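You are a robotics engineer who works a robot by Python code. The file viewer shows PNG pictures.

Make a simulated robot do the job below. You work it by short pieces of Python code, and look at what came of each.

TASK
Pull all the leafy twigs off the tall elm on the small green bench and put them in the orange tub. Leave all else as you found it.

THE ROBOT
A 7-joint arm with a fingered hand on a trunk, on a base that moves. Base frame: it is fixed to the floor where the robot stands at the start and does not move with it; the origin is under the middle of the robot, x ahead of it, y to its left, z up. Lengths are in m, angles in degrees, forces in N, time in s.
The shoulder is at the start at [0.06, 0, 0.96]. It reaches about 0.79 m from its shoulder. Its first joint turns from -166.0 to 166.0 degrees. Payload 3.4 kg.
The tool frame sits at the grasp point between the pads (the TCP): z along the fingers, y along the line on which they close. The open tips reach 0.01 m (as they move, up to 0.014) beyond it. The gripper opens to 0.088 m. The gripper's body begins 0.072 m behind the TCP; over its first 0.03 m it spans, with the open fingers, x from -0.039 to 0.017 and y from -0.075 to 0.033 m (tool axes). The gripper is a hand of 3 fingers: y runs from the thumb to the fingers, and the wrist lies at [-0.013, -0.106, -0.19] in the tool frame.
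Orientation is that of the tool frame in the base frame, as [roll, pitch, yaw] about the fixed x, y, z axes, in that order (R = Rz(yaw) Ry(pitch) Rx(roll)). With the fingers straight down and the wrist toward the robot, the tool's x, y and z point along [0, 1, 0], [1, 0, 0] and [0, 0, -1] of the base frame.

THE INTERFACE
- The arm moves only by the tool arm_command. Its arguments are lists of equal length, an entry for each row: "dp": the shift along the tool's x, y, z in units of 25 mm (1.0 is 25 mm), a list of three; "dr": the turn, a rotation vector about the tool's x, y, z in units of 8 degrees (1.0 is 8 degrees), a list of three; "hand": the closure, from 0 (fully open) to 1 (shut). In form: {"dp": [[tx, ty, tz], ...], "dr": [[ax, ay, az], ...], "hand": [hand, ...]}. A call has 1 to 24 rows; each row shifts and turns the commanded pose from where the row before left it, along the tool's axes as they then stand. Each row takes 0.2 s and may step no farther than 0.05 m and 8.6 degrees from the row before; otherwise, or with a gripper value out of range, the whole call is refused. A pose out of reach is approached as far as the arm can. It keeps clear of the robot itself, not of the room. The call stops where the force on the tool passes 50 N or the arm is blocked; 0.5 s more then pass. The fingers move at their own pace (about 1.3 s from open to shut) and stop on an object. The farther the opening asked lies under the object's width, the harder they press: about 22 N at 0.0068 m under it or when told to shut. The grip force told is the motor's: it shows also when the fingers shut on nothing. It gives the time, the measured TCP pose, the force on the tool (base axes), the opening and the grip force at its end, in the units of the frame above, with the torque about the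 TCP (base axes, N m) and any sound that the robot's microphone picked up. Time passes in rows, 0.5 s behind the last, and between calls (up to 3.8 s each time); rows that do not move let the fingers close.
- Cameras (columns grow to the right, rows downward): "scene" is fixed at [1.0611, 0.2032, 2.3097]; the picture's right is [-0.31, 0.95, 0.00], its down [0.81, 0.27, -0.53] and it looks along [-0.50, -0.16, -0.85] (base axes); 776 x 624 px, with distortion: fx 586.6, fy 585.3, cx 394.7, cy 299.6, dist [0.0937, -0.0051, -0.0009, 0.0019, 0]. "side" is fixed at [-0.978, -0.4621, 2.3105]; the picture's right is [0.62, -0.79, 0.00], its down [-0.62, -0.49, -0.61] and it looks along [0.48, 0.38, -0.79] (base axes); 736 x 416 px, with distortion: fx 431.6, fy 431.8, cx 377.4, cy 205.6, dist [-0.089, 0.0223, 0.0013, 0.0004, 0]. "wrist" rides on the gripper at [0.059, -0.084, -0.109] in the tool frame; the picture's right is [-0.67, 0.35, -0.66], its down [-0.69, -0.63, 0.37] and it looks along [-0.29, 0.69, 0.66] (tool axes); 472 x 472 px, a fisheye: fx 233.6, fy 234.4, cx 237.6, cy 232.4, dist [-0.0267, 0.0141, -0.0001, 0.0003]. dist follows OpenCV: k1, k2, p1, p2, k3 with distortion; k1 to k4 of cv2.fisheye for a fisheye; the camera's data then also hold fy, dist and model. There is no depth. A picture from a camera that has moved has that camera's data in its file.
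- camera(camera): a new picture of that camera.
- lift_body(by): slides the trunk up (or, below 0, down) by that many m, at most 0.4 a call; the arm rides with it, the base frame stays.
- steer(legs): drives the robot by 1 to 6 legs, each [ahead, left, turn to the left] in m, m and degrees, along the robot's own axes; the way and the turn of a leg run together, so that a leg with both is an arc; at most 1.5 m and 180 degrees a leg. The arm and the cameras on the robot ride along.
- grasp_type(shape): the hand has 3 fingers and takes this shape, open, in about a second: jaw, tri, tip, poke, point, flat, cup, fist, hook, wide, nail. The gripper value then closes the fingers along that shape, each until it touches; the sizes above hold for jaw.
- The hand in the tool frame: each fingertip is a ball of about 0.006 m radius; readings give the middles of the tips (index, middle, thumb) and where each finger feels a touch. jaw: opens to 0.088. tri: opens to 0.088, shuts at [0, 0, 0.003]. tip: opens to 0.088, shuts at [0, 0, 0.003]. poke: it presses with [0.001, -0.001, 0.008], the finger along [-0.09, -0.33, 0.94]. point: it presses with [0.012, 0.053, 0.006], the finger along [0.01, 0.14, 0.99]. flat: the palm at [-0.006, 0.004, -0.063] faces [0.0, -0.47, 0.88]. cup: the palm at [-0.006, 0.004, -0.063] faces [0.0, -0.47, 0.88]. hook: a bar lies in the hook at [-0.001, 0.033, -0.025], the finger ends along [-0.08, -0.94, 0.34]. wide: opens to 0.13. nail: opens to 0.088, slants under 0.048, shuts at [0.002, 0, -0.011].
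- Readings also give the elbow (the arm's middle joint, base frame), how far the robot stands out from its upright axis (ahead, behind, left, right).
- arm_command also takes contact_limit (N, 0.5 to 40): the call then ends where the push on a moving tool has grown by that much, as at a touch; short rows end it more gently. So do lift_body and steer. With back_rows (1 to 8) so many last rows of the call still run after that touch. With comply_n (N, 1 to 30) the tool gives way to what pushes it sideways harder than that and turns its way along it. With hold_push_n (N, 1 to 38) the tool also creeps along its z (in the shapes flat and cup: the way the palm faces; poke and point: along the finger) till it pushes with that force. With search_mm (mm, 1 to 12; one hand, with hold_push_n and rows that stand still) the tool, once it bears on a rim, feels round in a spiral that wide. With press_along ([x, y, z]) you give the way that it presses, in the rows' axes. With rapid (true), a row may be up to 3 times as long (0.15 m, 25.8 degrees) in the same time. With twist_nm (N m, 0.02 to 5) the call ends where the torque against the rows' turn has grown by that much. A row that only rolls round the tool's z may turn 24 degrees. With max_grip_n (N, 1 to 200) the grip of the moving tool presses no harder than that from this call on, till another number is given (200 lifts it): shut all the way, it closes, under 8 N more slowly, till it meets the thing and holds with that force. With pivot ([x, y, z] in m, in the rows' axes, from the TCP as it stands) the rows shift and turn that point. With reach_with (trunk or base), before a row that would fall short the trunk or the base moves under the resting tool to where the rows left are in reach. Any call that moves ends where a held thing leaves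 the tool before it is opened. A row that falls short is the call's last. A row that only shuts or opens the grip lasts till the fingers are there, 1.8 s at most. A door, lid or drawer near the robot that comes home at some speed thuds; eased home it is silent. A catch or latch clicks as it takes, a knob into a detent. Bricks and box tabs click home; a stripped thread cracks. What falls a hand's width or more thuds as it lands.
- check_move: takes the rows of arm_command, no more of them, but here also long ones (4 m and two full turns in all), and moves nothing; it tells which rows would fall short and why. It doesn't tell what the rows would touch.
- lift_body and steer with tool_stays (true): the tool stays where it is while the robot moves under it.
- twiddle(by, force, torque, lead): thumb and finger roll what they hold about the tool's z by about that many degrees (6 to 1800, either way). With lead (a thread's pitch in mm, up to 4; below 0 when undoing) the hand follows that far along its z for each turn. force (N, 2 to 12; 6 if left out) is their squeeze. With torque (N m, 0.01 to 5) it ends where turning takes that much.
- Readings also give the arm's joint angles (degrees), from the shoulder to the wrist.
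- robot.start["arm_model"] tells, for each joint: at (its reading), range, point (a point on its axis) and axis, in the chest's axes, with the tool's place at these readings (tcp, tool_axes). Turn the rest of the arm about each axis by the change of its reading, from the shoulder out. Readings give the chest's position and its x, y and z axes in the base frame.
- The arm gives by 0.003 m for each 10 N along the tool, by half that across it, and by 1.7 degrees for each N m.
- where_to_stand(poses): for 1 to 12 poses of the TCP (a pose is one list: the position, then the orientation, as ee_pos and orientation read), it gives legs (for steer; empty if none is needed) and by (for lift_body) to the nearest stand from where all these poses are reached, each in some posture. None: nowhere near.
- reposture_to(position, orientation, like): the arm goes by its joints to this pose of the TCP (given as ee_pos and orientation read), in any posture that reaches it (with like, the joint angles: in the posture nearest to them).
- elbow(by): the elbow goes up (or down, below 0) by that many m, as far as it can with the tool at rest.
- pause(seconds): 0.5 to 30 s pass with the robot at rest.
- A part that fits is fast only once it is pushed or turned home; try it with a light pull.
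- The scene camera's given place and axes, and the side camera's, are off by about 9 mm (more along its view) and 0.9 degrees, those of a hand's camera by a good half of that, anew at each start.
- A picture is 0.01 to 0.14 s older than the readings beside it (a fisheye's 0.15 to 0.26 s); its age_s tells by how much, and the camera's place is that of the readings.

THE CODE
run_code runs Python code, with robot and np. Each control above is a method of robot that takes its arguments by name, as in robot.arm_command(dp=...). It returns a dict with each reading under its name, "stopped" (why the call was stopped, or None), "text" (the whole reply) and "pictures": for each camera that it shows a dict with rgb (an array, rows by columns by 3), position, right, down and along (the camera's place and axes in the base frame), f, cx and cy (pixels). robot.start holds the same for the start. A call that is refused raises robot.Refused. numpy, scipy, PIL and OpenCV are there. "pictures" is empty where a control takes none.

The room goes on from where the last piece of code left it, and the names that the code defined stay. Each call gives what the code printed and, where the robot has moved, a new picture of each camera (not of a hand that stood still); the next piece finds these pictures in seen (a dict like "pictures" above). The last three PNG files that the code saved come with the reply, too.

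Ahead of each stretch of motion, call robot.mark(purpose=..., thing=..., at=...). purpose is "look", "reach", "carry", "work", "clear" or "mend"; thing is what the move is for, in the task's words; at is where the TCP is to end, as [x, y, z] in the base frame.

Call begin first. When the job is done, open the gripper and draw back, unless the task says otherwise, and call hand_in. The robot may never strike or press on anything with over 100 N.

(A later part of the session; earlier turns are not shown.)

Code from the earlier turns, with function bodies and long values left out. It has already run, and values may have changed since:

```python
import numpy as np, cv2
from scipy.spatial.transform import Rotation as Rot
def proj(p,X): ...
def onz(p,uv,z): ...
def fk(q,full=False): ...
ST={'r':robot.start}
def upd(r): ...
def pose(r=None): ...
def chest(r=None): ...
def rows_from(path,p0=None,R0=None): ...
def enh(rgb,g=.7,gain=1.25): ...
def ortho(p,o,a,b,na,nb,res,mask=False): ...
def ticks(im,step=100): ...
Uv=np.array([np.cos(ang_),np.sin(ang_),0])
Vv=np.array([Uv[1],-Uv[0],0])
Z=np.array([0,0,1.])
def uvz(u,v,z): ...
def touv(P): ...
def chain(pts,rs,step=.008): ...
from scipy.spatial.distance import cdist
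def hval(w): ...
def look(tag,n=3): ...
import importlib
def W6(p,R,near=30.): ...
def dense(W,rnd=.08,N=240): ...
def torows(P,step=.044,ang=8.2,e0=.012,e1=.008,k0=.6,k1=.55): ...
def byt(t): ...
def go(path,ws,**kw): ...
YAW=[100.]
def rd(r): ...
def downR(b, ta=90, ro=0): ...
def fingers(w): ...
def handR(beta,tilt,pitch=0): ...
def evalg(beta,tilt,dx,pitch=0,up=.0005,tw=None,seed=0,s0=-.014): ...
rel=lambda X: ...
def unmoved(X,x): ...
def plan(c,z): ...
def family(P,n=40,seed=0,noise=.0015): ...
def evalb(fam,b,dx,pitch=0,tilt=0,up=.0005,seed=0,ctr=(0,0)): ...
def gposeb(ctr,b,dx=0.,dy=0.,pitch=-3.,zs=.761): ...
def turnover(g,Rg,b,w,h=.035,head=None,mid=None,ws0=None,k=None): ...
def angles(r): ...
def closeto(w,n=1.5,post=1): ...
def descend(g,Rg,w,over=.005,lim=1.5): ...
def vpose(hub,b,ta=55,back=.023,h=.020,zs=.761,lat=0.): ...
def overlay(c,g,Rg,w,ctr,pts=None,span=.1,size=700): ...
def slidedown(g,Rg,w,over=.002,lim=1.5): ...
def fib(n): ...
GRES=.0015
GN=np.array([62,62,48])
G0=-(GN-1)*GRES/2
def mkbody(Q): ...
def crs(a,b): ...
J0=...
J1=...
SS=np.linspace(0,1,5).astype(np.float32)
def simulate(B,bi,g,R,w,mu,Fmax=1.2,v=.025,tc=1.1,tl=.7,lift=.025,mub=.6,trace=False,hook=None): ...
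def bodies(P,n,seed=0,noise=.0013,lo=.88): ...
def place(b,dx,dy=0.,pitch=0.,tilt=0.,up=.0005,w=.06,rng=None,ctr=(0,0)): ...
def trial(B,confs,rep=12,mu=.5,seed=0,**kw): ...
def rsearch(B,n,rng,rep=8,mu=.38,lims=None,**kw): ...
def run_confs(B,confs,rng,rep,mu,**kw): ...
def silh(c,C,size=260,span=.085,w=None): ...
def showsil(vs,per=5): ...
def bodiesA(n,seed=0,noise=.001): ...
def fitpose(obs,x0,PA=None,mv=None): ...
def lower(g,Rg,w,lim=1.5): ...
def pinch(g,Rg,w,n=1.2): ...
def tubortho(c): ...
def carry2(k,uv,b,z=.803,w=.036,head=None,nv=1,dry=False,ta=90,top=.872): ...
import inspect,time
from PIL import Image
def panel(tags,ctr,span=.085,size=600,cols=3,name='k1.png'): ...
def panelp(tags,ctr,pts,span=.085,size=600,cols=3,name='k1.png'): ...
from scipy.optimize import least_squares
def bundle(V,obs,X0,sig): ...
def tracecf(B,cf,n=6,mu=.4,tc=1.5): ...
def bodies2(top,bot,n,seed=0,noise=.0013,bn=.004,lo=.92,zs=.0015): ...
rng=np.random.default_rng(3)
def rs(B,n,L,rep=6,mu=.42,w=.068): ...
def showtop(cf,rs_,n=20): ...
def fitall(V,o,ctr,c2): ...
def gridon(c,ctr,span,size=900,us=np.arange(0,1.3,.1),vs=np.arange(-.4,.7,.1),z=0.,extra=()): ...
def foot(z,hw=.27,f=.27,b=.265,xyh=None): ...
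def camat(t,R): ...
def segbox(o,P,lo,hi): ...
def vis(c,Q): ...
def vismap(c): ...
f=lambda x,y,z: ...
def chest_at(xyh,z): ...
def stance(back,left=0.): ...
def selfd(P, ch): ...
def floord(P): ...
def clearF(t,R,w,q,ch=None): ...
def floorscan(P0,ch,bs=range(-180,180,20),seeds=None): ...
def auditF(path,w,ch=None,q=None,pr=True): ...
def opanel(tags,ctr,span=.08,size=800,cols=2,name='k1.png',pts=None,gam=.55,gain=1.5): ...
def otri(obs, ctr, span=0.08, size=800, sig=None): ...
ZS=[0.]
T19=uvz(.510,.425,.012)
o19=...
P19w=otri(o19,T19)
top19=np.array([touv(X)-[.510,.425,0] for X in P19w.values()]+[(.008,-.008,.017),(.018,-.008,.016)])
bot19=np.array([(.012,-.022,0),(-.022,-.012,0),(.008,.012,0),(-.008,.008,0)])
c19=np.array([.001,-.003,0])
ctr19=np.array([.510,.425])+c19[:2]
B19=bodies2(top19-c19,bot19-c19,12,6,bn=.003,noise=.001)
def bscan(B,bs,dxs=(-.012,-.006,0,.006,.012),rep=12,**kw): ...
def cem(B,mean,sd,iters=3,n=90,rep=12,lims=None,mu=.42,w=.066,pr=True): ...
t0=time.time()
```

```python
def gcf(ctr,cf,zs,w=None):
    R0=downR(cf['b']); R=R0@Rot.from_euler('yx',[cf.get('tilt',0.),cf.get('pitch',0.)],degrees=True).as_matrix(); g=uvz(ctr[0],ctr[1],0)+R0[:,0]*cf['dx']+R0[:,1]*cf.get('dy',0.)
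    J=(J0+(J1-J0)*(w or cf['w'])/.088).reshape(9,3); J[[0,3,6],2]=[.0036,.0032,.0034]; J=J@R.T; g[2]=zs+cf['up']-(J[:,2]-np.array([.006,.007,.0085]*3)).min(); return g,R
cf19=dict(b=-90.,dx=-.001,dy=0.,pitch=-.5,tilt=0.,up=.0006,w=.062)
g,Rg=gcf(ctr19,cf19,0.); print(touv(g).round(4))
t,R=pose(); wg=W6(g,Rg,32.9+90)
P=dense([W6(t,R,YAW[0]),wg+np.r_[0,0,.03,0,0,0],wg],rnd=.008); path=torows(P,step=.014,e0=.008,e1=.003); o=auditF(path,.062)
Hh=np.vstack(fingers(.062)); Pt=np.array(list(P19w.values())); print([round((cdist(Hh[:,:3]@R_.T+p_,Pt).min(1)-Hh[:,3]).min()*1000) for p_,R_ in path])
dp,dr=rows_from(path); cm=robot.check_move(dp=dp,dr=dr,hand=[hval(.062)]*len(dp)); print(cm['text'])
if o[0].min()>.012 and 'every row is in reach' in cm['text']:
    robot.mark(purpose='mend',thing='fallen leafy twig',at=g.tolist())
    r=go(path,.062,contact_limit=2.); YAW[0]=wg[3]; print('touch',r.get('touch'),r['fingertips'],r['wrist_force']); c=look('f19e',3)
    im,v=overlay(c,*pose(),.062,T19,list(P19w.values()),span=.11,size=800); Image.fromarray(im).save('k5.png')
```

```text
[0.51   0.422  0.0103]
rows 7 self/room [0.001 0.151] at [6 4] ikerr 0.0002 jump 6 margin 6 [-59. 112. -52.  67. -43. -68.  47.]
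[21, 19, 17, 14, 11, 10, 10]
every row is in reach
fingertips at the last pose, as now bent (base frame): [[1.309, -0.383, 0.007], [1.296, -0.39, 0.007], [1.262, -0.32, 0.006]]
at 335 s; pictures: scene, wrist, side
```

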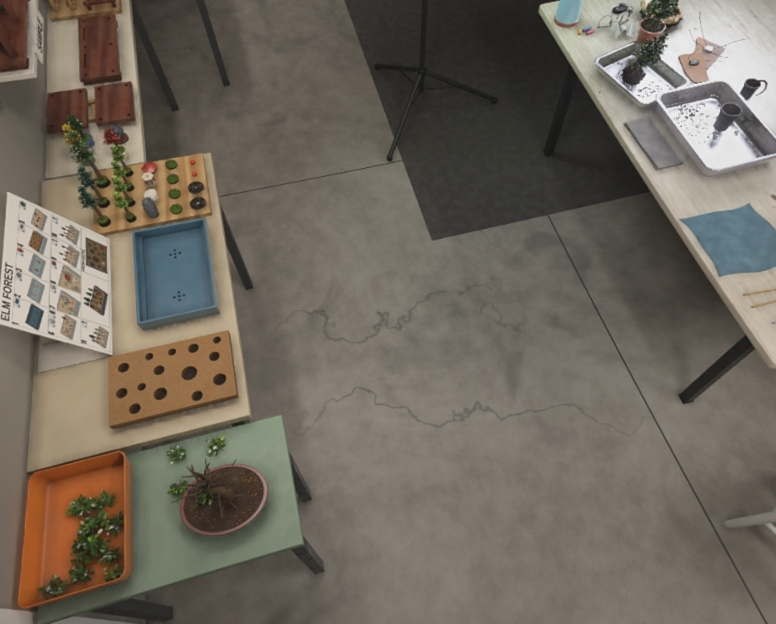

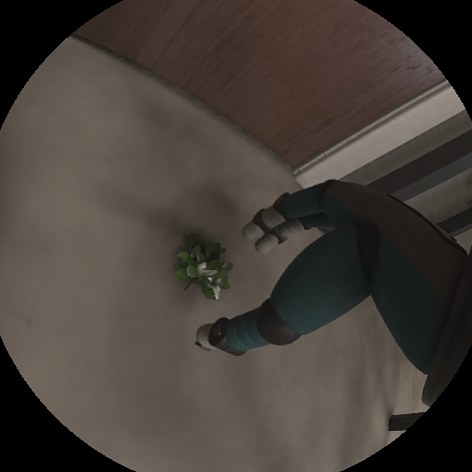

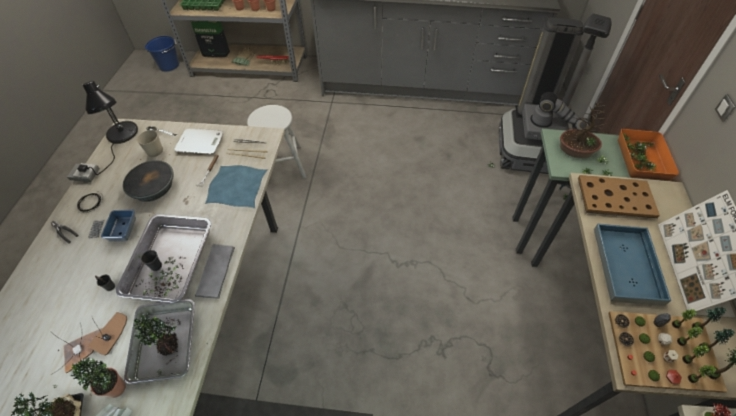

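```python
_,_,pts,_=fk(o[3],True); ch=chest(); pts=pts@ch[1].T+ch[0]; A=np.array(chain([pts[2],pts[3],pts[4],pts[5]],[.05,.055,.042,.042])); d=selfd(A[:,:3],ch)-A[:,3]; print('closest',touv(A[d.argmin(),:3]).round(3),touv(pts).round(3).tolist())
robot.mark(purpose='mend',thing='fallen leafy twig',at=g.tolist())
r=go(path,.062,contact_limit=2.); YAW[0]=wg[3]; print('touch',r.get('touch'),r['fingertips'],r['wrist_force'],touv(np.array(r['elbow']))); c=look('f19e',3)
im,v=overlay(c,*pose(),.062,T19,list(P19w.values()),span=.11,size=800); Image.fromarray(im).save('k5.png')
```

```text
closest [0.737 0.348 0.428] [[0.871, 0.188, 0.376], [0.871, 0.188, 0.529], [0.83, 0.249, 0.5], [0.719, 0.368, 0.413], [0.642, 0.373, 0.342], [0.497, 0.315, 0.199], [0.497, 0.357, 0.144]]
go: t 337.7 stopped in row 7: the force on the tool changed by as much as was asked; the commanded pose now lies on the row's line, as far along as the tool got err mm [ 1.4 -0.4  0.2] deg 0.3 w 0.0618 grip 0.0 q [-54. 107. -43.  67. -52. -63.  43.] [] {'touch': [None, None, [0.0034, -0.0422, 0.0089]], 'stopped in row 7': "the force on the tool changed by as much as was asked; the commanded pose now lies on the row's line, as far along as the tool got"}
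touch [None, None, [0.0034, -0.0422, 0.0089]] [[0.0049, 0.0367, 0.0034], [-0.0091, 0.0365, 0.0027], [-0.0002, -0.0367, 0.0033]] [-0.2, -1.3, 1.6] [0.7019 0.3605 0.4312]
at 338 s; pictures: scene, wrist, side, k5.png
```

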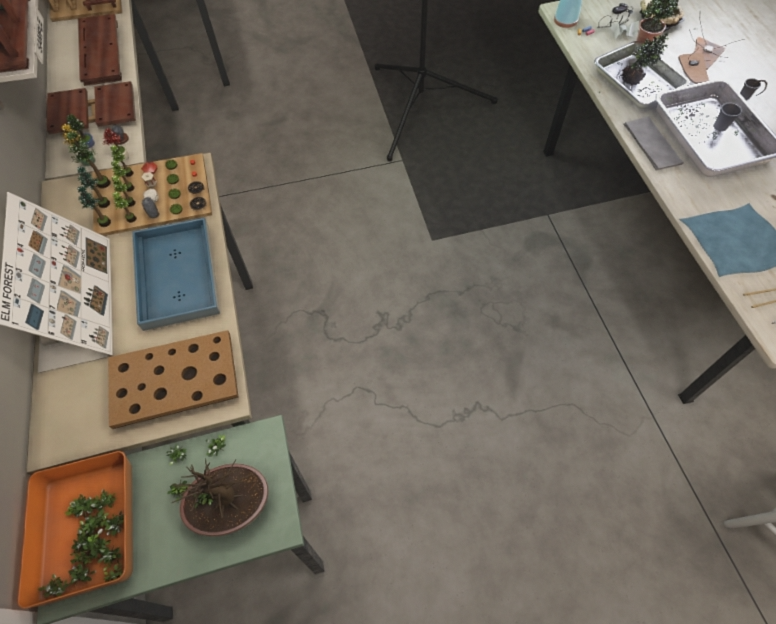

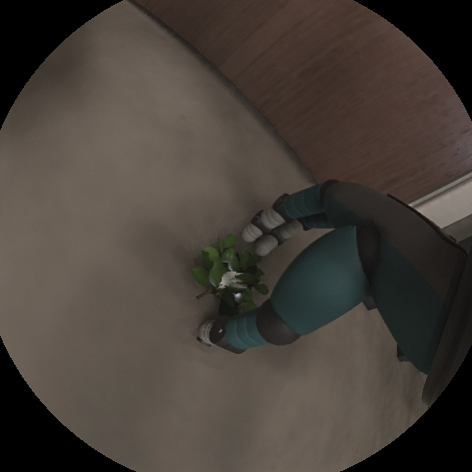

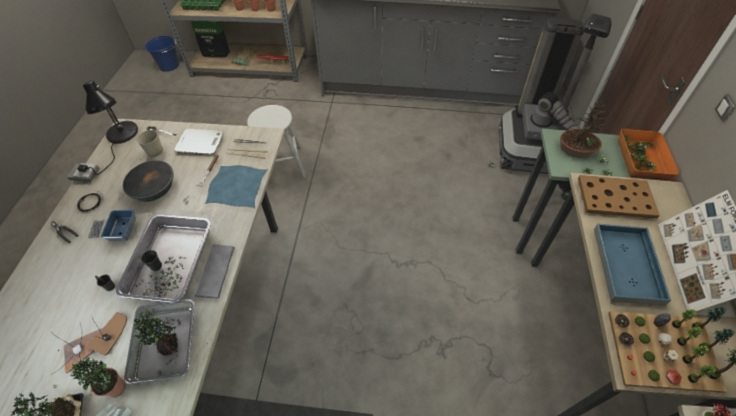

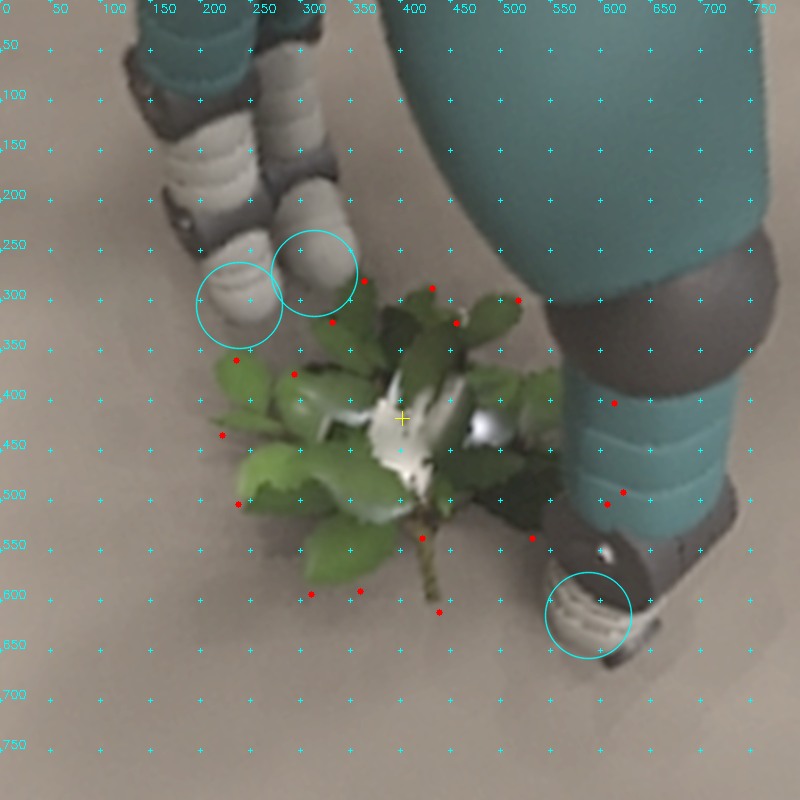

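```python
robot.mark(purpose='mend',thing='fallen leafy twig',at=pose()[0].tolist())
r=upd(robot.arm_command(dp=[[0,0,-.0009/.025],[0,0,0],[0,0,0],[0,0,0]],dr=[[0,0,0]]*4,hand=[hval(.062)]+[hval(.039)]*3,max_grip_n=1.2)); a=angles(r); print(r['fingertips'],r['t'])
c=look('f19f',3); im,v=overlay(c,*pose(),r['grip_width'],T19,list(P19w.values()),span=.11,size=800); Image.fromarray(im).save('k6.png')
```

```text
w 0.042 grip 1.2 F [0.15, -0.09, 0.18] z 0.0105
   index None
   middle {'p': [-9.0, 21.0, 4.2], 'lat': 3, 'down': 15}
   thumb {'p': [-1.1, -24.8, 6.8], 'lat': -20, 'down': 43}
[[0.0049, 0.0253, 0.0029], [-0.0093, 0.0257, 0.0029], [0.0005, -0.029, 0.0028]] 339.1
at 339 s; pictures: scene, wrist, side, k6.png
```

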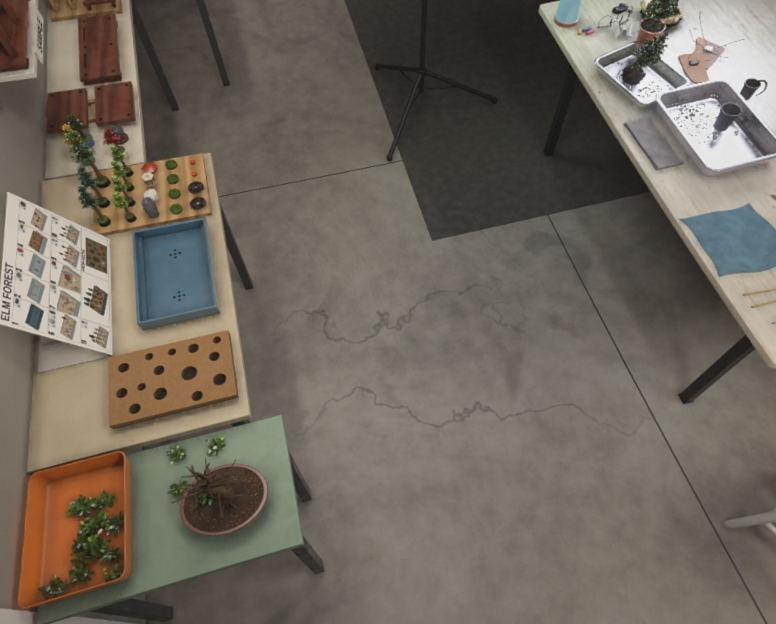

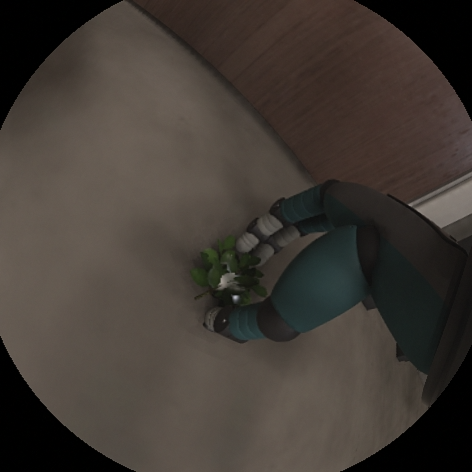

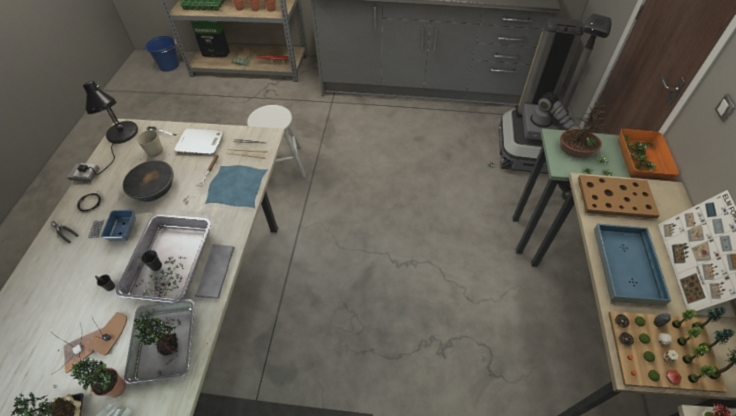

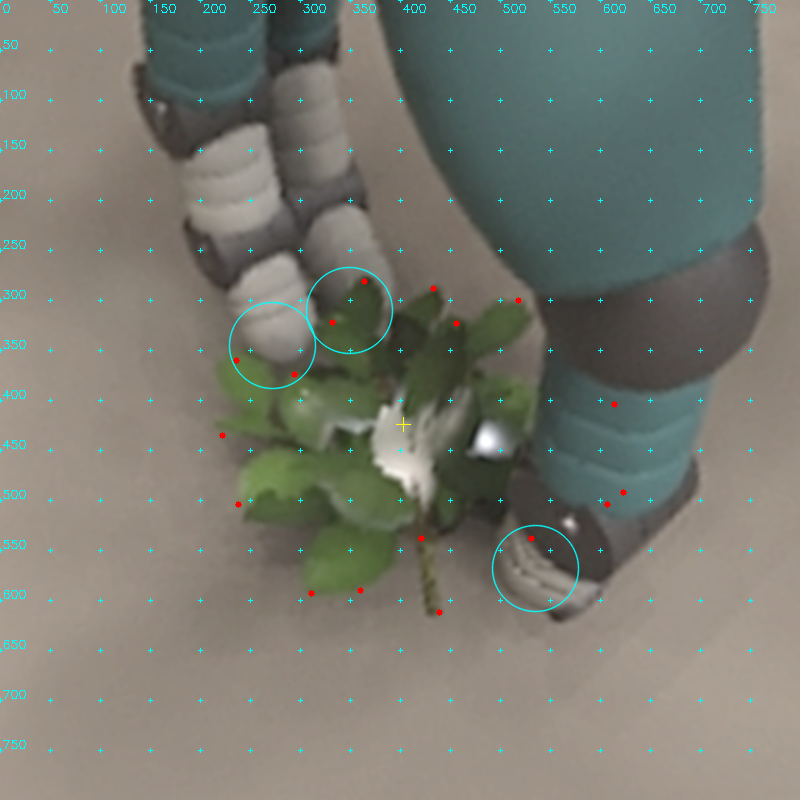

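```python
opanel(['f19c','f19d','f19e','f19f'],T19,name='k7.png',pts=P19w,gam=.5,gain=1.7); print(touv(pose()[0]),pose()[1].T@Uv)
```

```text
[0.5115 0.4221 0.0105] [ 1.     -0.0052 -0.0018]
at 339 s; pictures: k7.png
```

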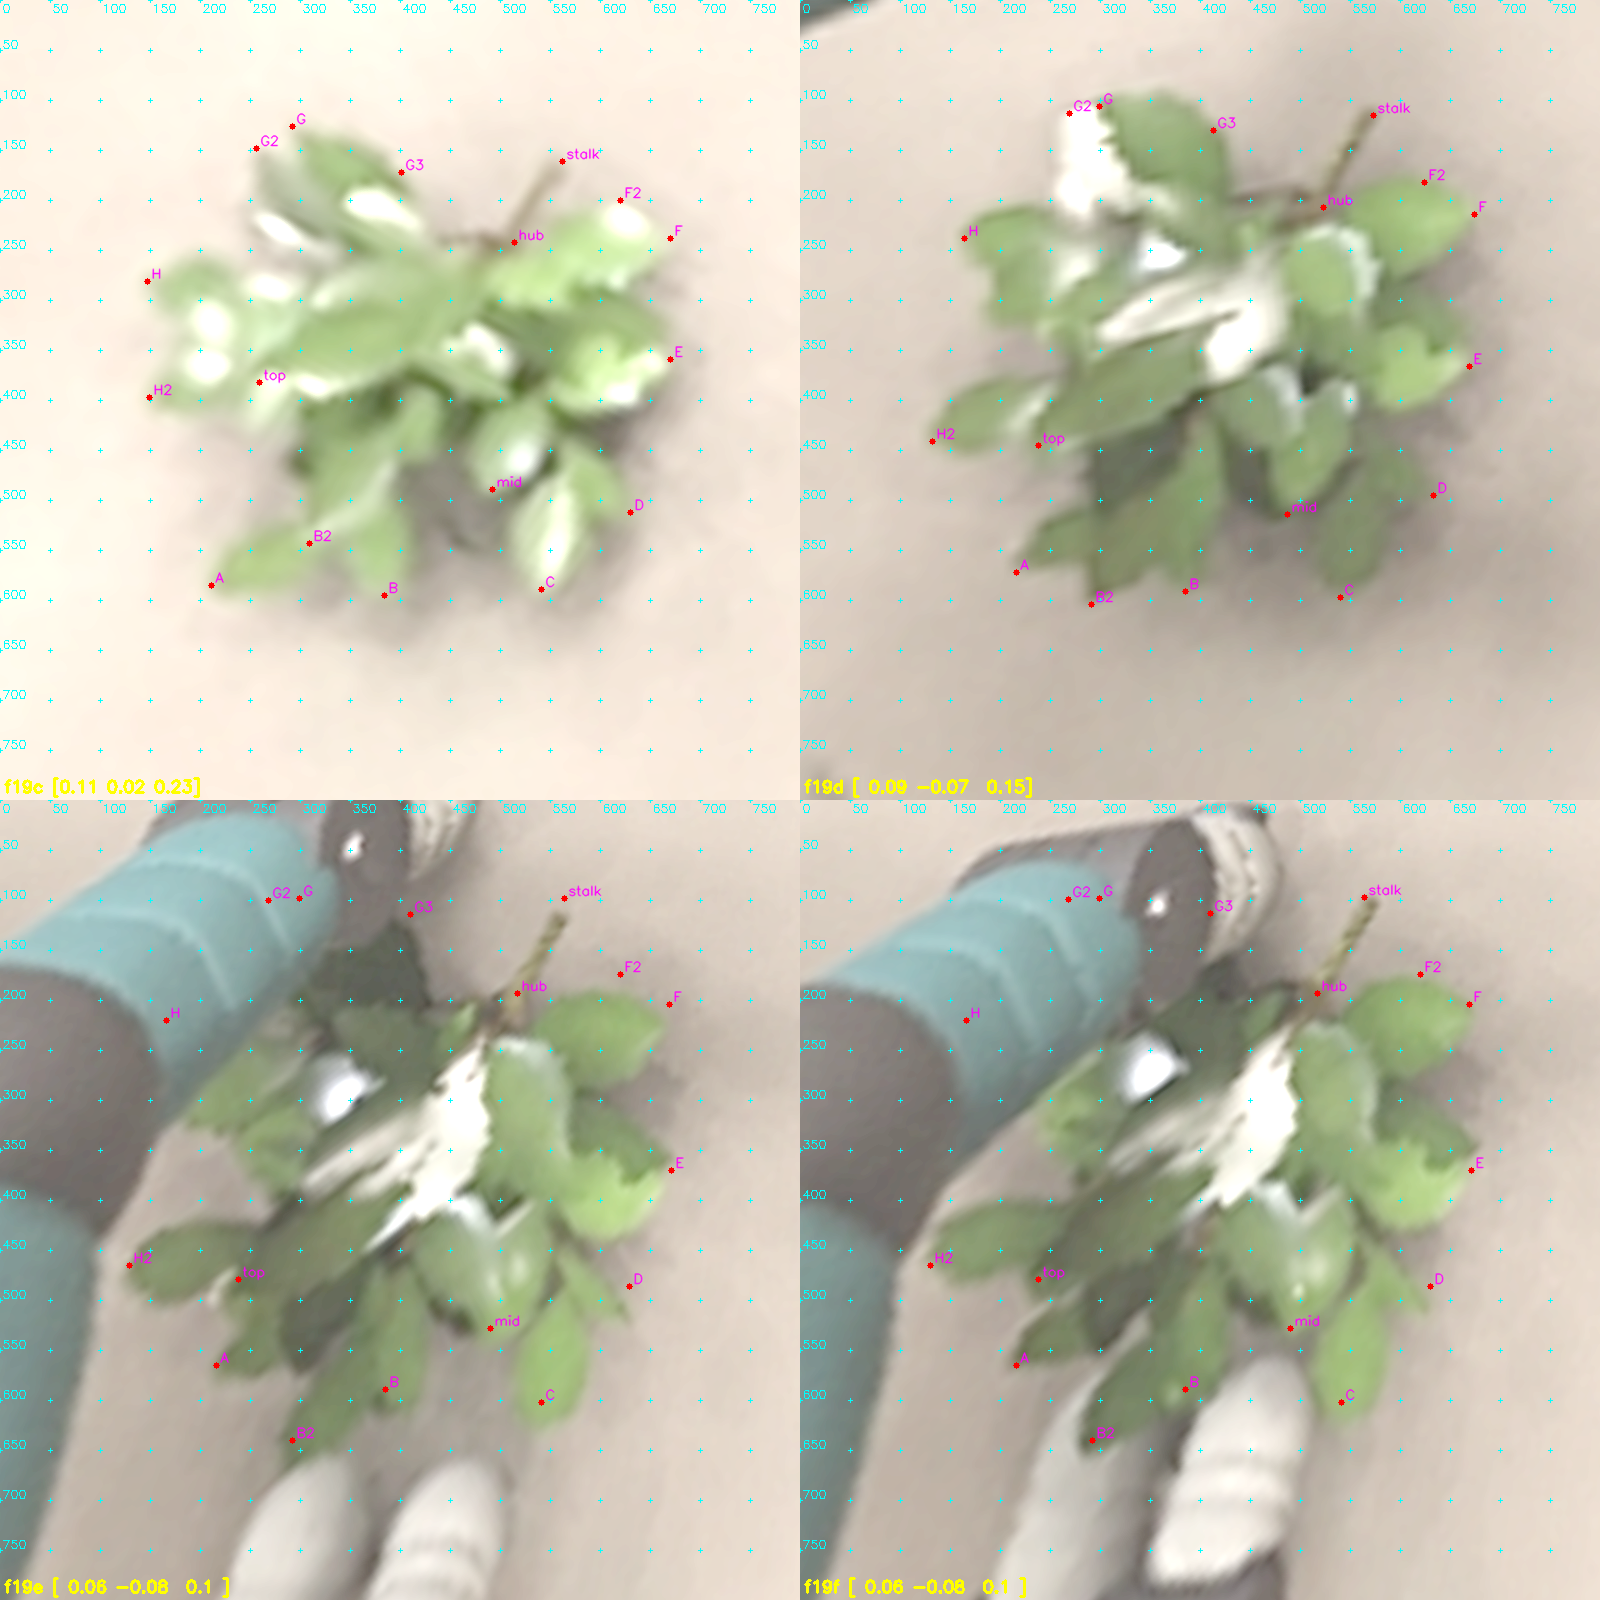

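```python
from scipy.spatial import ConvexHull
DIRS=fib(4000)
def closest(Q,p):
    H=ConvexHull(Q); V=Q[H.vertices]; D=np.vstack([DIRS,H.equations[:,:3]]); s=D@p-(V@D.T).max(0); i=s.argmax(); return s[i],D[i]
def sample_hull(top,bot,rng,noise=.0012,zsh=(-.0045,-.0005),drop=.15):
    T=top+rng.normal(size=top.shape)*noise*[1,1,1.4]; T[:,2]+=rng.uniform(*zsh)+T[:,:2]@(rng.normal(size=2)*.04); T[:,2]=np.maximum(T[:,2],0); T=T[rng.random(len(T))>drop]
    return np.vstack([T,bot+np.c_[rng.normal(size=(len(bot),2))*.003,np.zeros(len(bot))]])
def touchobs(r,ctr,zs):
    t,R=pose(r); F=np.array(r['fingertips'])@R.T+t; T=r.get('touch') or [None]*3; out=[]
    for i in range(3):
        p=touv(F[i])-[ctr[0],ctr[1],zs]; n=None
        if T[i] is not None: n=touv(F[i])-touv(R@np.array(T[i])+t); n=np.array([(F[i]-(R@np.array(T[i])+t))@a for a in (Uv,Vv,Z)]); n/=np.linalg.norm(n)
        out.append((p,n))
    return out
def loglik(Q,ob):
    ax=ob[2][0]-(ob[0][0]+ob[1][0])/2; ax[2]=0; ax/=np.linalg.norm(ax); d=[closest(Q,p) for p,_ in ob]
    sh=(d[2][0]-min(d[0][0],d[1][0]))/2/.85; Q2=Q+ax*sh; d=[closest(Q2,p) for p,_ in ob]; e=(sh/.003)**2
    for (p,n),(s,m) in zip(ob,d):
        if n is None: e+=(min(0,s-.0056)/.0008)**2
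        else: e+=((s-.0056)/.0009)**2+(np.degrees(np.arccos(np.clip(n@m,-1,1)))/8)**2
    return e,Q2
ob19=touchobs(ST['r'],ctr19,.001); print(ob19)
t0=time.time(); S_=[loglik(sample_hull(top19-c19,bot19-c19,rng),ob19) for i in range(2500)]; S_.sort(key=lambda x:x[0]); print(time.time()-t0,[round(s[0],1) for s in S_[:16]],S_[1250][0])
B19=[mkbody(s[1]*[1,-1,1]) for s in S_[:14]]
_=bscan(B19,list(range(-135,76,15)),dxs=(-.014,-.009,-.004,.001,.006,.011),rep=14,pitch=-1.)
```

```text
[(array([0.0052, 0.0255, 0.0069]), None), (array([-0.009 ,  0.0258,  0.0069]), array([-0.0659,  0.9588,  0.2762])), (array([ 0.0011, -0.0289,  0.0064]), array([ 0.2708, -0.7036,  0.657 ]))]
3.764681339263916 [np.float64(0.8), np.float64(1.2), np.float64(1.3), np.float64(1.3), np.float64(1.5), np.float64(1.5), np.float64(1.5), np.float64(1.6), np.float64(1.6), np.float64(1.8), np.float64(1.8), np.float64(1.8), np.float64(1.9), np.float64(1.9), np.float64(2.0), np.float64(2.0)] 28.516613426710435
-135 [0.  0.  0.1 0.1 0.3 0. ]
-120 [0.  0.  0.3 0.4 0.2 0.1]
-105 [0.1 0.1 0.3 0.4 0.2 0.1]
 -90 [0.1 0.1 0.1 0.1 0.1 0.1]
 -75 [0.  0.  0.  0.1 0.1 0. ]
 -60 [0.  0.  0.  0.  0.1 0. ]
 -45 [0.  0.  0.1 0.  0.1 0. ]
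 -30 [0.  0.  0.  0.2 0.4 0.1]
 -15 [0.  0.1 0.3 0.4 0.4 0.1]
   0 [0.  0.1 0.5 0.3 0.2 0.1]
  15 [0.  0.  0.1 0.1 0.1 0.1]
  30 [0.  0.1 0.1 0.1 0.  0. ]
  45 [0.  0.  0.  0.1 0.  0. ]
  60 [0.  0.  0.  0.3 0.3 0.1]
  75 [0.  0.1 0.  0.1 0.1 0. ]
at 339 s; pictures: none, as the robot has not moved
```

```python
ims=[]
for t_ in ('ab12c','ab12d','at12n','lift12'):
    c=byt(t_); im=cv2.resize(enh(c['rgb'],.6,1.35)[150:400,130:380],None,fx=3.2,fy=3.2,interpolation=cv2.INTER_CUBIC).copy(); cv2.putText(im,t_,(4,20),0,.7,(255,255,0),2); ims.append(im)
Image.fromarray(np.vstack([np.hstack(ims[:2]),np.hstack(ims[2:])])).save('k1.png')
print([k for k in byt('at12n') if k!='rgb'])
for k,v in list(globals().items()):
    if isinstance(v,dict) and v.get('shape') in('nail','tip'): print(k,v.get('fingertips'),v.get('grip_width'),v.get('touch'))
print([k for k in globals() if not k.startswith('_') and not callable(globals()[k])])
print([x for x in dir(robot) if not x.startswith('_')]); print(list(robot.start))
```

```text
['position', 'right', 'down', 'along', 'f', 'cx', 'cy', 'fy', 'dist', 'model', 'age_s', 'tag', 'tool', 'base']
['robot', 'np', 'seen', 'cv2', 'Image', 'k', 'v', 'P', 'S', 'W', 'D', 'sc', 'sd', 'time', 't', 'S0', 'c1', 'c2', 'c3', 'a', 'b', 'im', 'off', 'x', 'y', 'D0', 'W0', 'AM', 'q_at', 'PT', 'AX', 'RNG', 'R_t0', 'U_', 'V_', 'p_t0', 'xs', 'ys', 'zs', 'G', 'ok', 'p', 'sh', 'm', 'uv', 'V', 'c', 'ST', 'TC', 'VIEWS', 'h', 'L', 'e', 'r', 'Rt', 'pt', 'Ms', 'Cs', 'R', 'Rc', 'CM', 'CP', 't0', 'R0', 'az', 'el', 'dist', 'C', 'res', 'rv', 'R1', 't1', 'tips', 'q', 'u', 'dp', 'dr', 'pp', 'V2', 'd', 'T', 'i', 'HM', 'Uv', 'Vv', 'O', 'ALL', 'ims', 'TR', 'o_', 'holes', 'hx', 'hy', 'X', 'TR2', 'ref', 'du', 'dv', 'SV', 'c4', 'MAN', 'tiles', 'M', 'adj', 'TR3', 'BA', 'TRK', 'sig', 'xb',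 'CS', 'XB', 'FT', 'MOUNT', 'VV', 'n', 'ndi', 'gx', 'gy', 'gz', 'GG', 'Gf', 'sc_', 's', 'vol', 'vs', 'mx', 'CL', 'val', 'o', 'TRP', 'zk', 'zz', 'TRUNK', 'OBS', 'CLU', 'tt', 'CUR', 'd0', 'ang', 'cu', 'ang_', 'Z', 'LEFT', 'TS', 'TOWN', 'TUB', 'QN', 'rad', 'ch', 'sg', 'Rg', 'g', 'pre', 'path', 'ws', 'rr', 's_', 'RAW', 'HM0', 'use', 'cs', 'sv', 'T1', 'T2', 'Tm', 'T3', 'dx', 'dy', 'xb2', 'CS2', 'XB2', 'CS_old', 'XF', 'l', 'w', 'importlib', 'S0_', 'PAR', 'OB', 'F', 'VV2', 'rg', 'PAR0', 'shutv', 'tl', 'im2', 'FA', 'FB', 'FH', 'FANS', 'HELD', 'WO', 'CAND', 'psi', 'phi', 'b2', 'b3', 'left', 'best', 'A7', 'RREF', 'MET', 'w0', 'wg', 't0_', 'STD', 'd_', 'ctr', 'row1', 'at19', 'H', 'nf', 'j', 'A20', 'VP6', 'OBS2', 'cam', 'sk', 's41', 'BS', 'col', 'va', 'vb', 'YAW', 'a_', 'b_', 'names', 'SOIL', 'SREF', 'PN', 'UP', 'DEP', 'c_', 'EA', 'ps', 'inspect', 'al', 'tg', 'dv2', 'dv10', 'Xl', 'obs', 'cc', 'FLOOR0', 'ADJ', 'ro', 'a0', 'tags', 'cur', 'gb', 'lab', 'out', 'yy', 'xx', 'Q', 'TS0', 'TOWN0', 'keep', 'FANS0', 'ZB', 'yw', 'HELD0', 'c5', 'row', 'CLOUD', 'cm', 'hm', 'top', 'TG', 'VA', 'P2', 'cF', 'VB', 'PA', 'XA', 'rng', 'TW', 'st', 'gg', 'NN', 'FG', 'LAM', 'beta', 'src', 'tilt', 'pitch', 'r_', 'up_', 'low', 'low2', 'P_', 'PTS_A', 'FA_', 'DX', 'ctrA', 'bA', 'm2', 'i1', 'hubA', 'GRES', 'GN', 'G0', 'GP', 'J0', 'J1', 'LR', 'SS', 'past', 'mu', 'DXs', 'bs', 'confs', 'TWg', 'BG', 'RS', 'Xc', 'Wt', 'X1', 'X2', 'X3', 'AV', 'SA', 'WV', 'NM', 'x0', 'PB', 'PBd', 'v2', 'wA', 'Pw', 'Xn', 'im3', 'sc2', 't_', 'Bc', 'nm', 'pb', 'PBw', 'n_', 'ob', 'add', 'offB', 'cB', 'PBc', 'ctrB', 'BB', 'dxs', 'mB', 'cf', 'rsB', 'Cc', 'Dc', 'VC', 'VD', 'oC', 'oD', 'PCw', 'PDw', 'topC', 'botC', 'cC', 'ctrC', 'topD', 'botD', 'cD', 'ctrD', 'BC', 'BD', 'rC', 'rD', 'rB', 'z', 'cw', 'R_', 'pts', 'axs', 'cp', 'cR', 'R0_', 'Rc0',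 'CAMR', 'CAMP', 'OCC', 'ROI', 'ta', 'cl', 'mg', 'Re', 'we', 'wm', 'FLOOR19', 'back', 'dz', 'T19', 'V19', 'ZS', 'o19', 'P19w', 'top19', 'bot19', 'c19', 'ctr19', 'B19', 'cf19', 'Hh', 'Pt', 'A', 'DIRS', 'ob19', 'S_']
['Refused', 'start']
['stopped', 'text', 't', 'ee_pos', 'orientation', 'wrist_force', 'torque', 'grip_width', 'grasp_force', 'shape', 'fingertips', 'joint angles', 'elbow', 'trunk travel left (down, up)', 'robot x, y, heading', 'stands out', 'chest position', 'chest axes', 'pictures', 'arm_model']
at 339 s; pictures: k1.png
```

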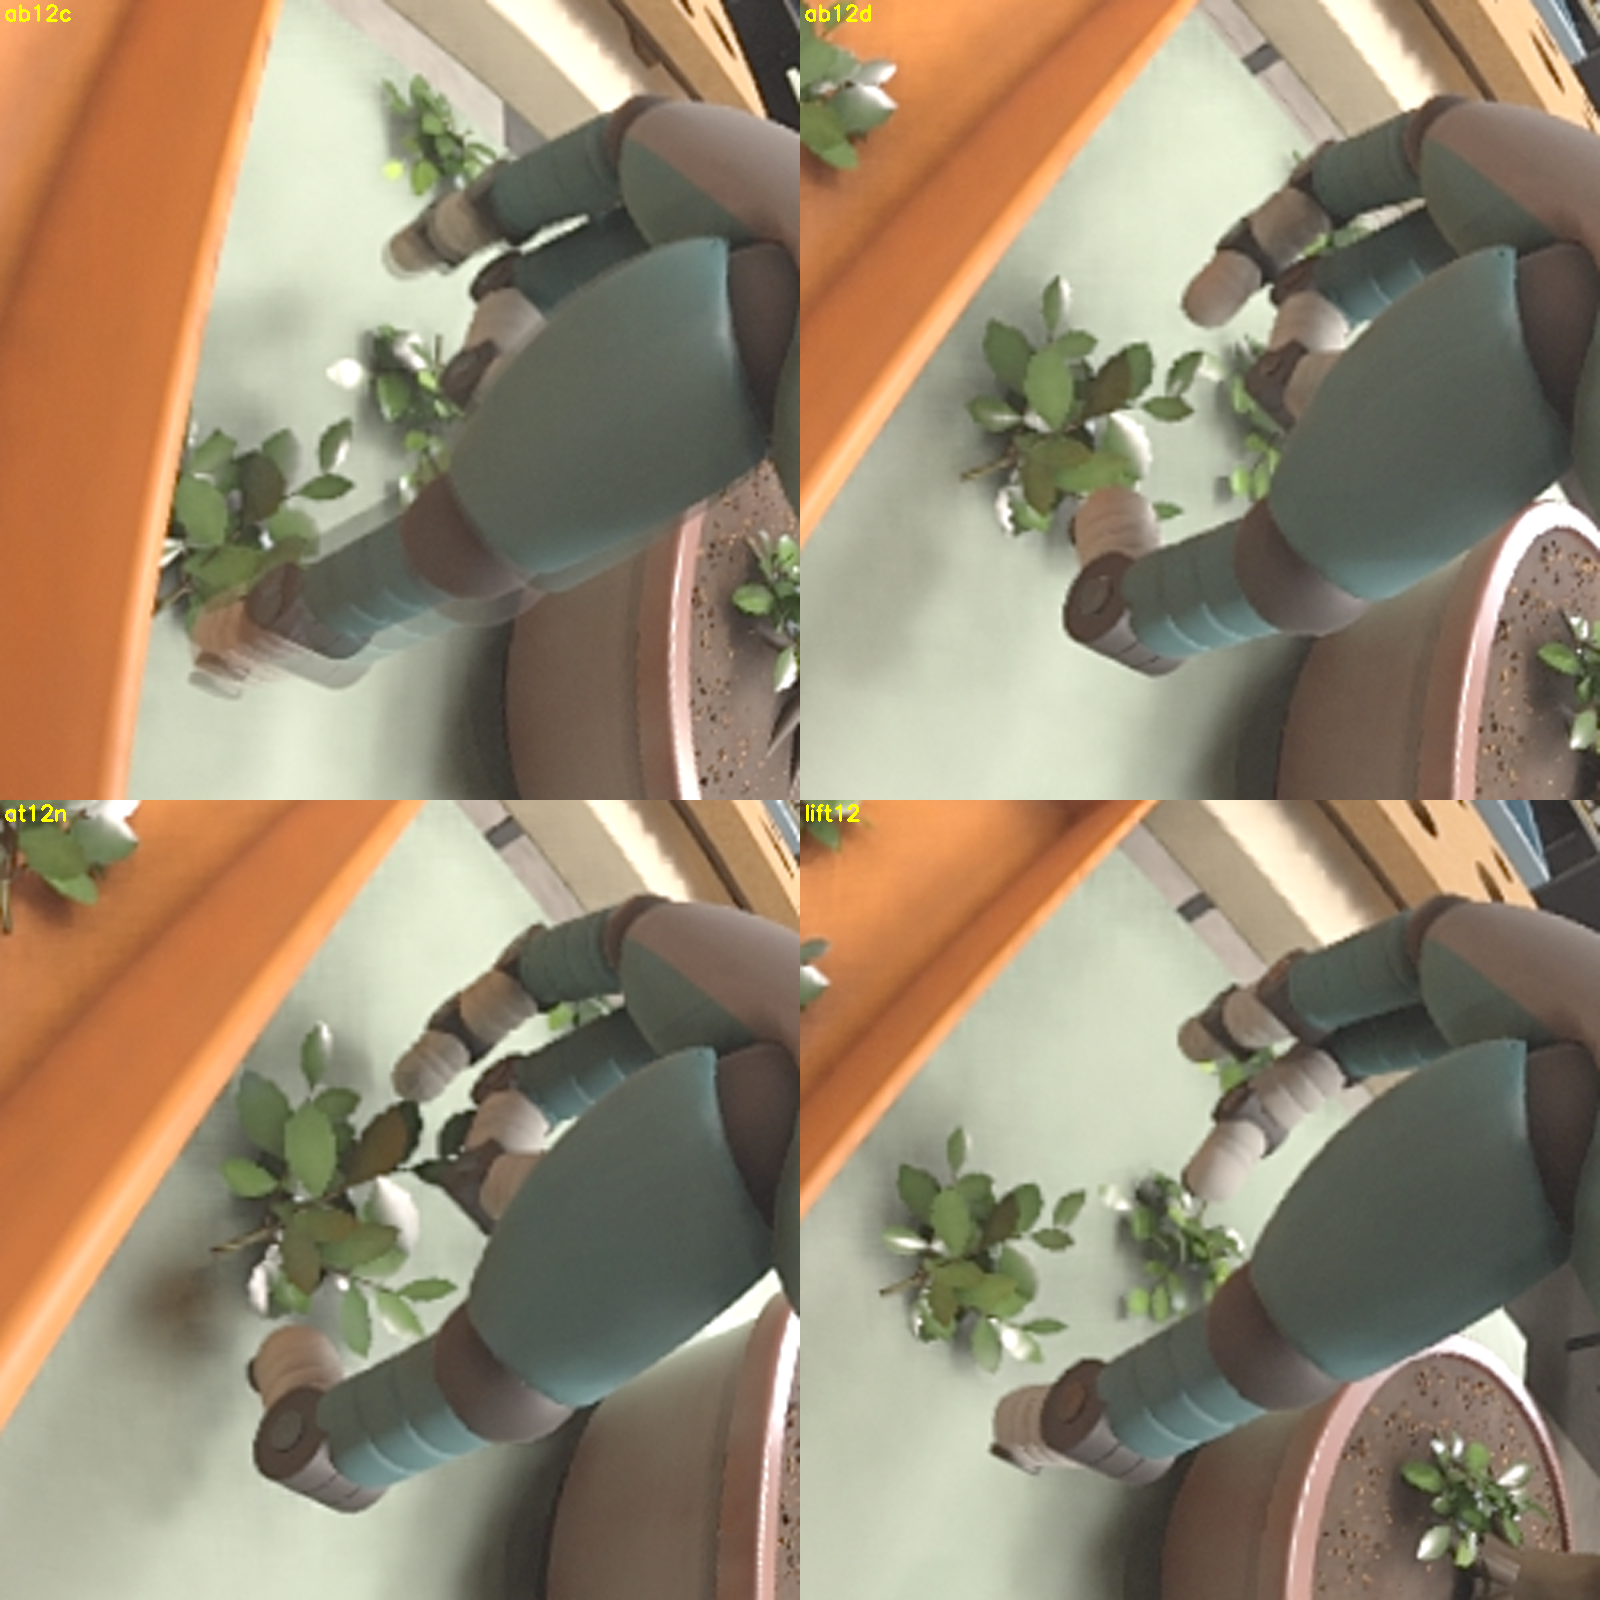

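```python
import os; print(os.cpu_count())
import shutil; print(shutil.which('gcc'),shutil.which('cc'),shutil.which('clang'),shutil.which('tcc'))
for m_ in ('numba','mujoco','torch','jax','cffi','pybullet'): print(m_,importlib.util.find_spec(m_) is not None)
print(GRES,GN,G0,SS)
```

```text
2
None None None None
numba False
mujoco True
torch False
jax False
cffi False
pybullet False
0.0015 [62 62 48] [-0.0457 -0.0457 -0.0353] [0.   0.25 0.5  0.75 1.  ]
at 339 s; pictures: none, as the robot has not moved
```

```python
src=inspect.getsource(simulate).replace('def simulate(B,bi,g,R,w,mu,','def simulate2(B,bi,g,R,w,mu,wend=0.,').replace('s=np.maximum(0,s-','s=np.maximum(smin,s-').replace('    Pold=None;','    smin=(np.ones(n)*wend/.088).astype(f4)[:,None]; Pold=None;').replace('ok=(zmin>.002)&(Fm.min(1)>Fmax*.5)','ok=((zmin>.002)&(np.linalg.norm(vel,axis=1)<.01))*(1+(Fm.min(1)>Fmax*.5))').replace('(tl*.6)','(tl*.5)')
SRC2=src; exec(src)
def run2(B,confs,rng,rep,mu,**kw):
    G=[];Rr=[];W=[];bi=[];We=[]
    for cf in confs:
        c_={k:v for k,v in cf.items() if k!='wend'}
        for j in rng.permutation(max(len(B),rep))[:rep]%len(B): g_,R_=place(rng=rng,**c_); G.append(g_);Rr.append(R_);W.append(cf['w']);bi.append(j);We.append(cf.get('wend',0.))
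    res=[]
    for a in range(0,len(bi),1000):
        s_=slice(a,a+1000); res.append(simulate2(B,np.array(bi[s_]),G[s_],Rr[s_],np.array(W[s_]),mu,wend=np.array(We[s_]),**{'tc':1.5,'tl':.8,'lift':.03,**kw})[0])
    return np.concatenate(res).reshape(len(confs),rep)
def rs2(B,n,L,rep=4,mu=.45,w=.072):
    confs=[{**{k:float(rng.uniform(*v)) for k,v in L.items()},'w':w} for _ in range(n)]
    for c_ in confs: c_['wend']=max(0.,c_['wend']); c_['up']=max(.0003,c_['up'])
    return confs,run2(B,confs,rng,rep,mu)
t0=time.time(); cfW,rW=rs2(B19,1100,dict(b=(-180,180),dx=(-.01,.01),dy=(-.003,.003),pitch=(-25,25),tilt=(-40,40),up=(-.003,.003),wend=(-.015,.034))); print(time.time()-t0,(rW>0).mean(),(rW>1).mean())
def showtop2(cf,r_,n=25):
    y=(r_>0).mean(1)
    for i in np.argsort(-y)[:n]: print('%.2f firm %.2f'%(y[i],(r_[i]>1).mean()),{k:(round(v*1000,1) if k in('dx','dy','up','w','wend') else round(v)) for k,v in cf[i].items()})
showtop2(cfW,rW,30)
```

```text
150.478901386261 0.0075 0.0075
1.00 firm 1.00 {'b': 160, 'dx': -0.5, 'dy': -1.5, 'pitch': 1, 'tilt': 3, 'up': 0.3, 'wend': 8.4, 'w': 72.0}
0.50 firm 0.50 {'b': -177, 'dx': -0.4, 'dy': -1.2, 'pitch': -5, 'tilt': 32, 'up': 0.8, 'wend': 1.6, 'w': 72.0}
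0.50 firm 0.50 {'b': -111, 'dx': 5.8, 'dy': -2.0, 'pitch': -1, 'tilt': 4, 'up': 0.3, 'wend': 4.3, 'w': 72.0}
0.50 firm 0.50 {'b': -24, 'dx': 6.6, 'dy': -1.3, 'pitch': 0, 'tilt': -6, 'up': 0.3, 'wend': 28.9, 'w': 72.0}
0.50 firm 0.50 {'b': -146, 'dx': 6.3, 'dy': -1.8, 'pitch': -2, 'tilt': 13, 'up': 0.3, 'wend': 1.1, 'w': 72.0}
0.50 firm 0.50 {'b': 162, 'dx': 5.9, 'dy': -0.7, 'pitch': -2, 'tilt': -20, 'up': 0.3, 'wend': 20.0, 'w': 72.0}
0.25 firm 0.25 {'b': -8, 'dx': -2.8, 'dy': 2.3, 'pitch': -6, 'tilt': -29, 'up': 2.6, 'wend': 32.1, 'w': 72.0}
0.25 firm 0.25 {'b': -133, 'dx': 4.2, 'dy': 0.6, 'pitch': -3, 'tilt': -30, 'up': 0.3, 'wend': 24.8, 'w': 72.0}
0.25 firm 0.25 {'b': 1, 'dx': -2.6, 'dy': -0.3, 'pitch': -1, 'tilt': -18, 'up': 0.3, 'wend': 12.0, 'w': 72.0}
0.25 firm 0.25 {'b': -170, 'dx': 3.0, 'dy': 1.9, 'pitch': 1, 'tilt': 23, 'up': 1.6, 'wend': 2.1, 'w': 72.0}
0.25 firm 0.25 {'b': -138, 'dx': 9.1, 'dy': -1.2, 'pitch': -4, 'tilt': 20, 'up': 0.3, 'wend': 7.7, 'w': 72.0}
0.25 firm 0.25 {'b': -11, 'dx': 5.3, 'dy': 0.9, 'pitch': -8, 'tilt': 12, 'up': 0.3, 'wend': 7.9, 'w': 72.0}
0.25 firm 0.25 {'b': -167, 'dx': -2.5, 'dy': -0.9, 'pitch': -4, 'tilt': -8, 'up': 0.7, 'wend': 6.4, 'w': 72.0}
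0.25 firm 0.25 {'b': -15, 'dx': 3.1, 'dy': 1.7, 'pitch': 2, 'tilt': 1, 'up': 2.7, 'wend': 23.6, 'w': 72.0}
0.25 firm 0.25 {'b': -22, 'dx': -7.4, 'dy': -1.0, 'pitch': -3, 'tilt': 22, 'up': 0.3, 'wend': 2.1, 'w': 72.0}
0.25 firm 0.25 {'b': 2, 'dx': -6.7, 'dy': 1.3, 'pitch': -3, 'tilt': 14, 'up': 2.7, 'wend': 32.8, 'w': 72.0}
0.25 firm 0.25 {'b': 170, 'dx': 0.4, 'dy': -1.7, 'pitch': -5, 'tilt': 12, 'up': 1.6, 'wend': 22.8, 'w': 72.0}
0.25 firm 0.25 {'b': 14, 'dx': 2.2, 'dy': -1.8, 'pitch': -3, 'tilt': -7, 'up': 0.3, 'wend': 18.0, 'w': 72.0}
0.25 firm 0.25 {'b': -8, 'dx': 9.4, 'dy': -0.3, 'pitch': -3, 'tilt': 9, 'up': 0.6, 'wend': 0.0, 'w': 72.0}
0.25 firm 0.25 {'b': 174, 'dx': 0.0, 'dy': -1.4, 'pitch': 1, 'tilt': -5, 'up': 0.3, 'wend': 20.9, 'w': 72.0}
0.25 firm 0.25 {'b': -177, 'dx': -1.6, 'dy': -0.3, 'pitch': -4, 'tilt': -40, 'up': 0.3, 'wend': 0.0, 'w': 72.0}
0.25 firm 0.25 {'b': -160, 'dx': 7.8, 'dy': 2.7, 'pitch': 0, 'tilt': 4, 'up': 1.5, 'wend': 0.0, 'w': 72.0}
0.25 firm 0.25 {'b': -35, 'dx': 3.2, 'dy': 0.2, 'pitch': -2, 'tilt': -24, 'up': 0.3, 'wend': 0.0, 'w': 72.0}
0.25 firm 0.25 {'b': 4, 'dx': -4.2, 'dy': -1.2, 'pitch': -7, 'tilt': -15, 'up': 0.3, 'wend': 6.6, 'w': 72.0}
0.25 firm 0.25 {'b': 64, 'dx': -2.3, 'dy': 2.0, 'pitch': -3, 'tilt': 22, 'up': 0.3, 'wend': 0.0, 'w': 72.0}
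0.00 firm 0.00 {'b': 115, 'dx': -4.0, 'dy': 2.4, 'pitch': -8, 'tilt': 27, 'up': 0.3, 'wend': 0.5, 'w': 72.0}
0.00 firm 0.00 {'b': -39, 'dx': 5.6, 'dy': -1.1, 'pitch': -12, 'tilt': -29, 'up': 1.4, 'wend': 0.0, 'w': 72.0}
0.00 firm 0.00 {'b': 27, 'dx': 4.9, 'dy': 2.2, 'pitch': 22, 'tilt': 35, 'up': 0.3, 'wend': 0.0, 'w': 72.0}
0.00 firm 0.00 {'b': -63, 'dx': -7.8, 'dy': -0.1, 'pitch': 6, 'tilt': 27, 'up': 0.4, 'wend': 0.1, 'w': 72.0}
0.00 firm 0.00 {'b': 126, 'dx': -9.1, 'dy': -2.5, 'pitch': 14, 'tilt': -21, 'up': 0.3, 'wend': 0.0, 'w': 72.0}
at 339 s; pictures: none, as the robot has not moved
```

```python
opanel(['f19d','f19e'],T19,span=.07,size=1050,name='k2.png',gam=.55,gain=1.55)
```

```text
at 339 s; pictures: none, as the robot has not moved
```

View /tmp/k2.png

```text
The path /tmp/k2.png does not exist. Please provide a valid path.
```

```python
NI=[100]
def nm_(): NI[0]+=1; return 'p%d.png'%NI[0]
opanel(['f19d','f19e'],T19,span=.07,size=1050,name=nm_(),gam=.55,gain=1.55)
```

```text
at 339 s; pictures: none, as the robot has not moved
```

```python
opanel(['f19d','f19e'],T19,span=.07,size=875,name=nm_(),gam=.55,gain=1.55)
```

```text
at 339 s; pictures: p102.png
```

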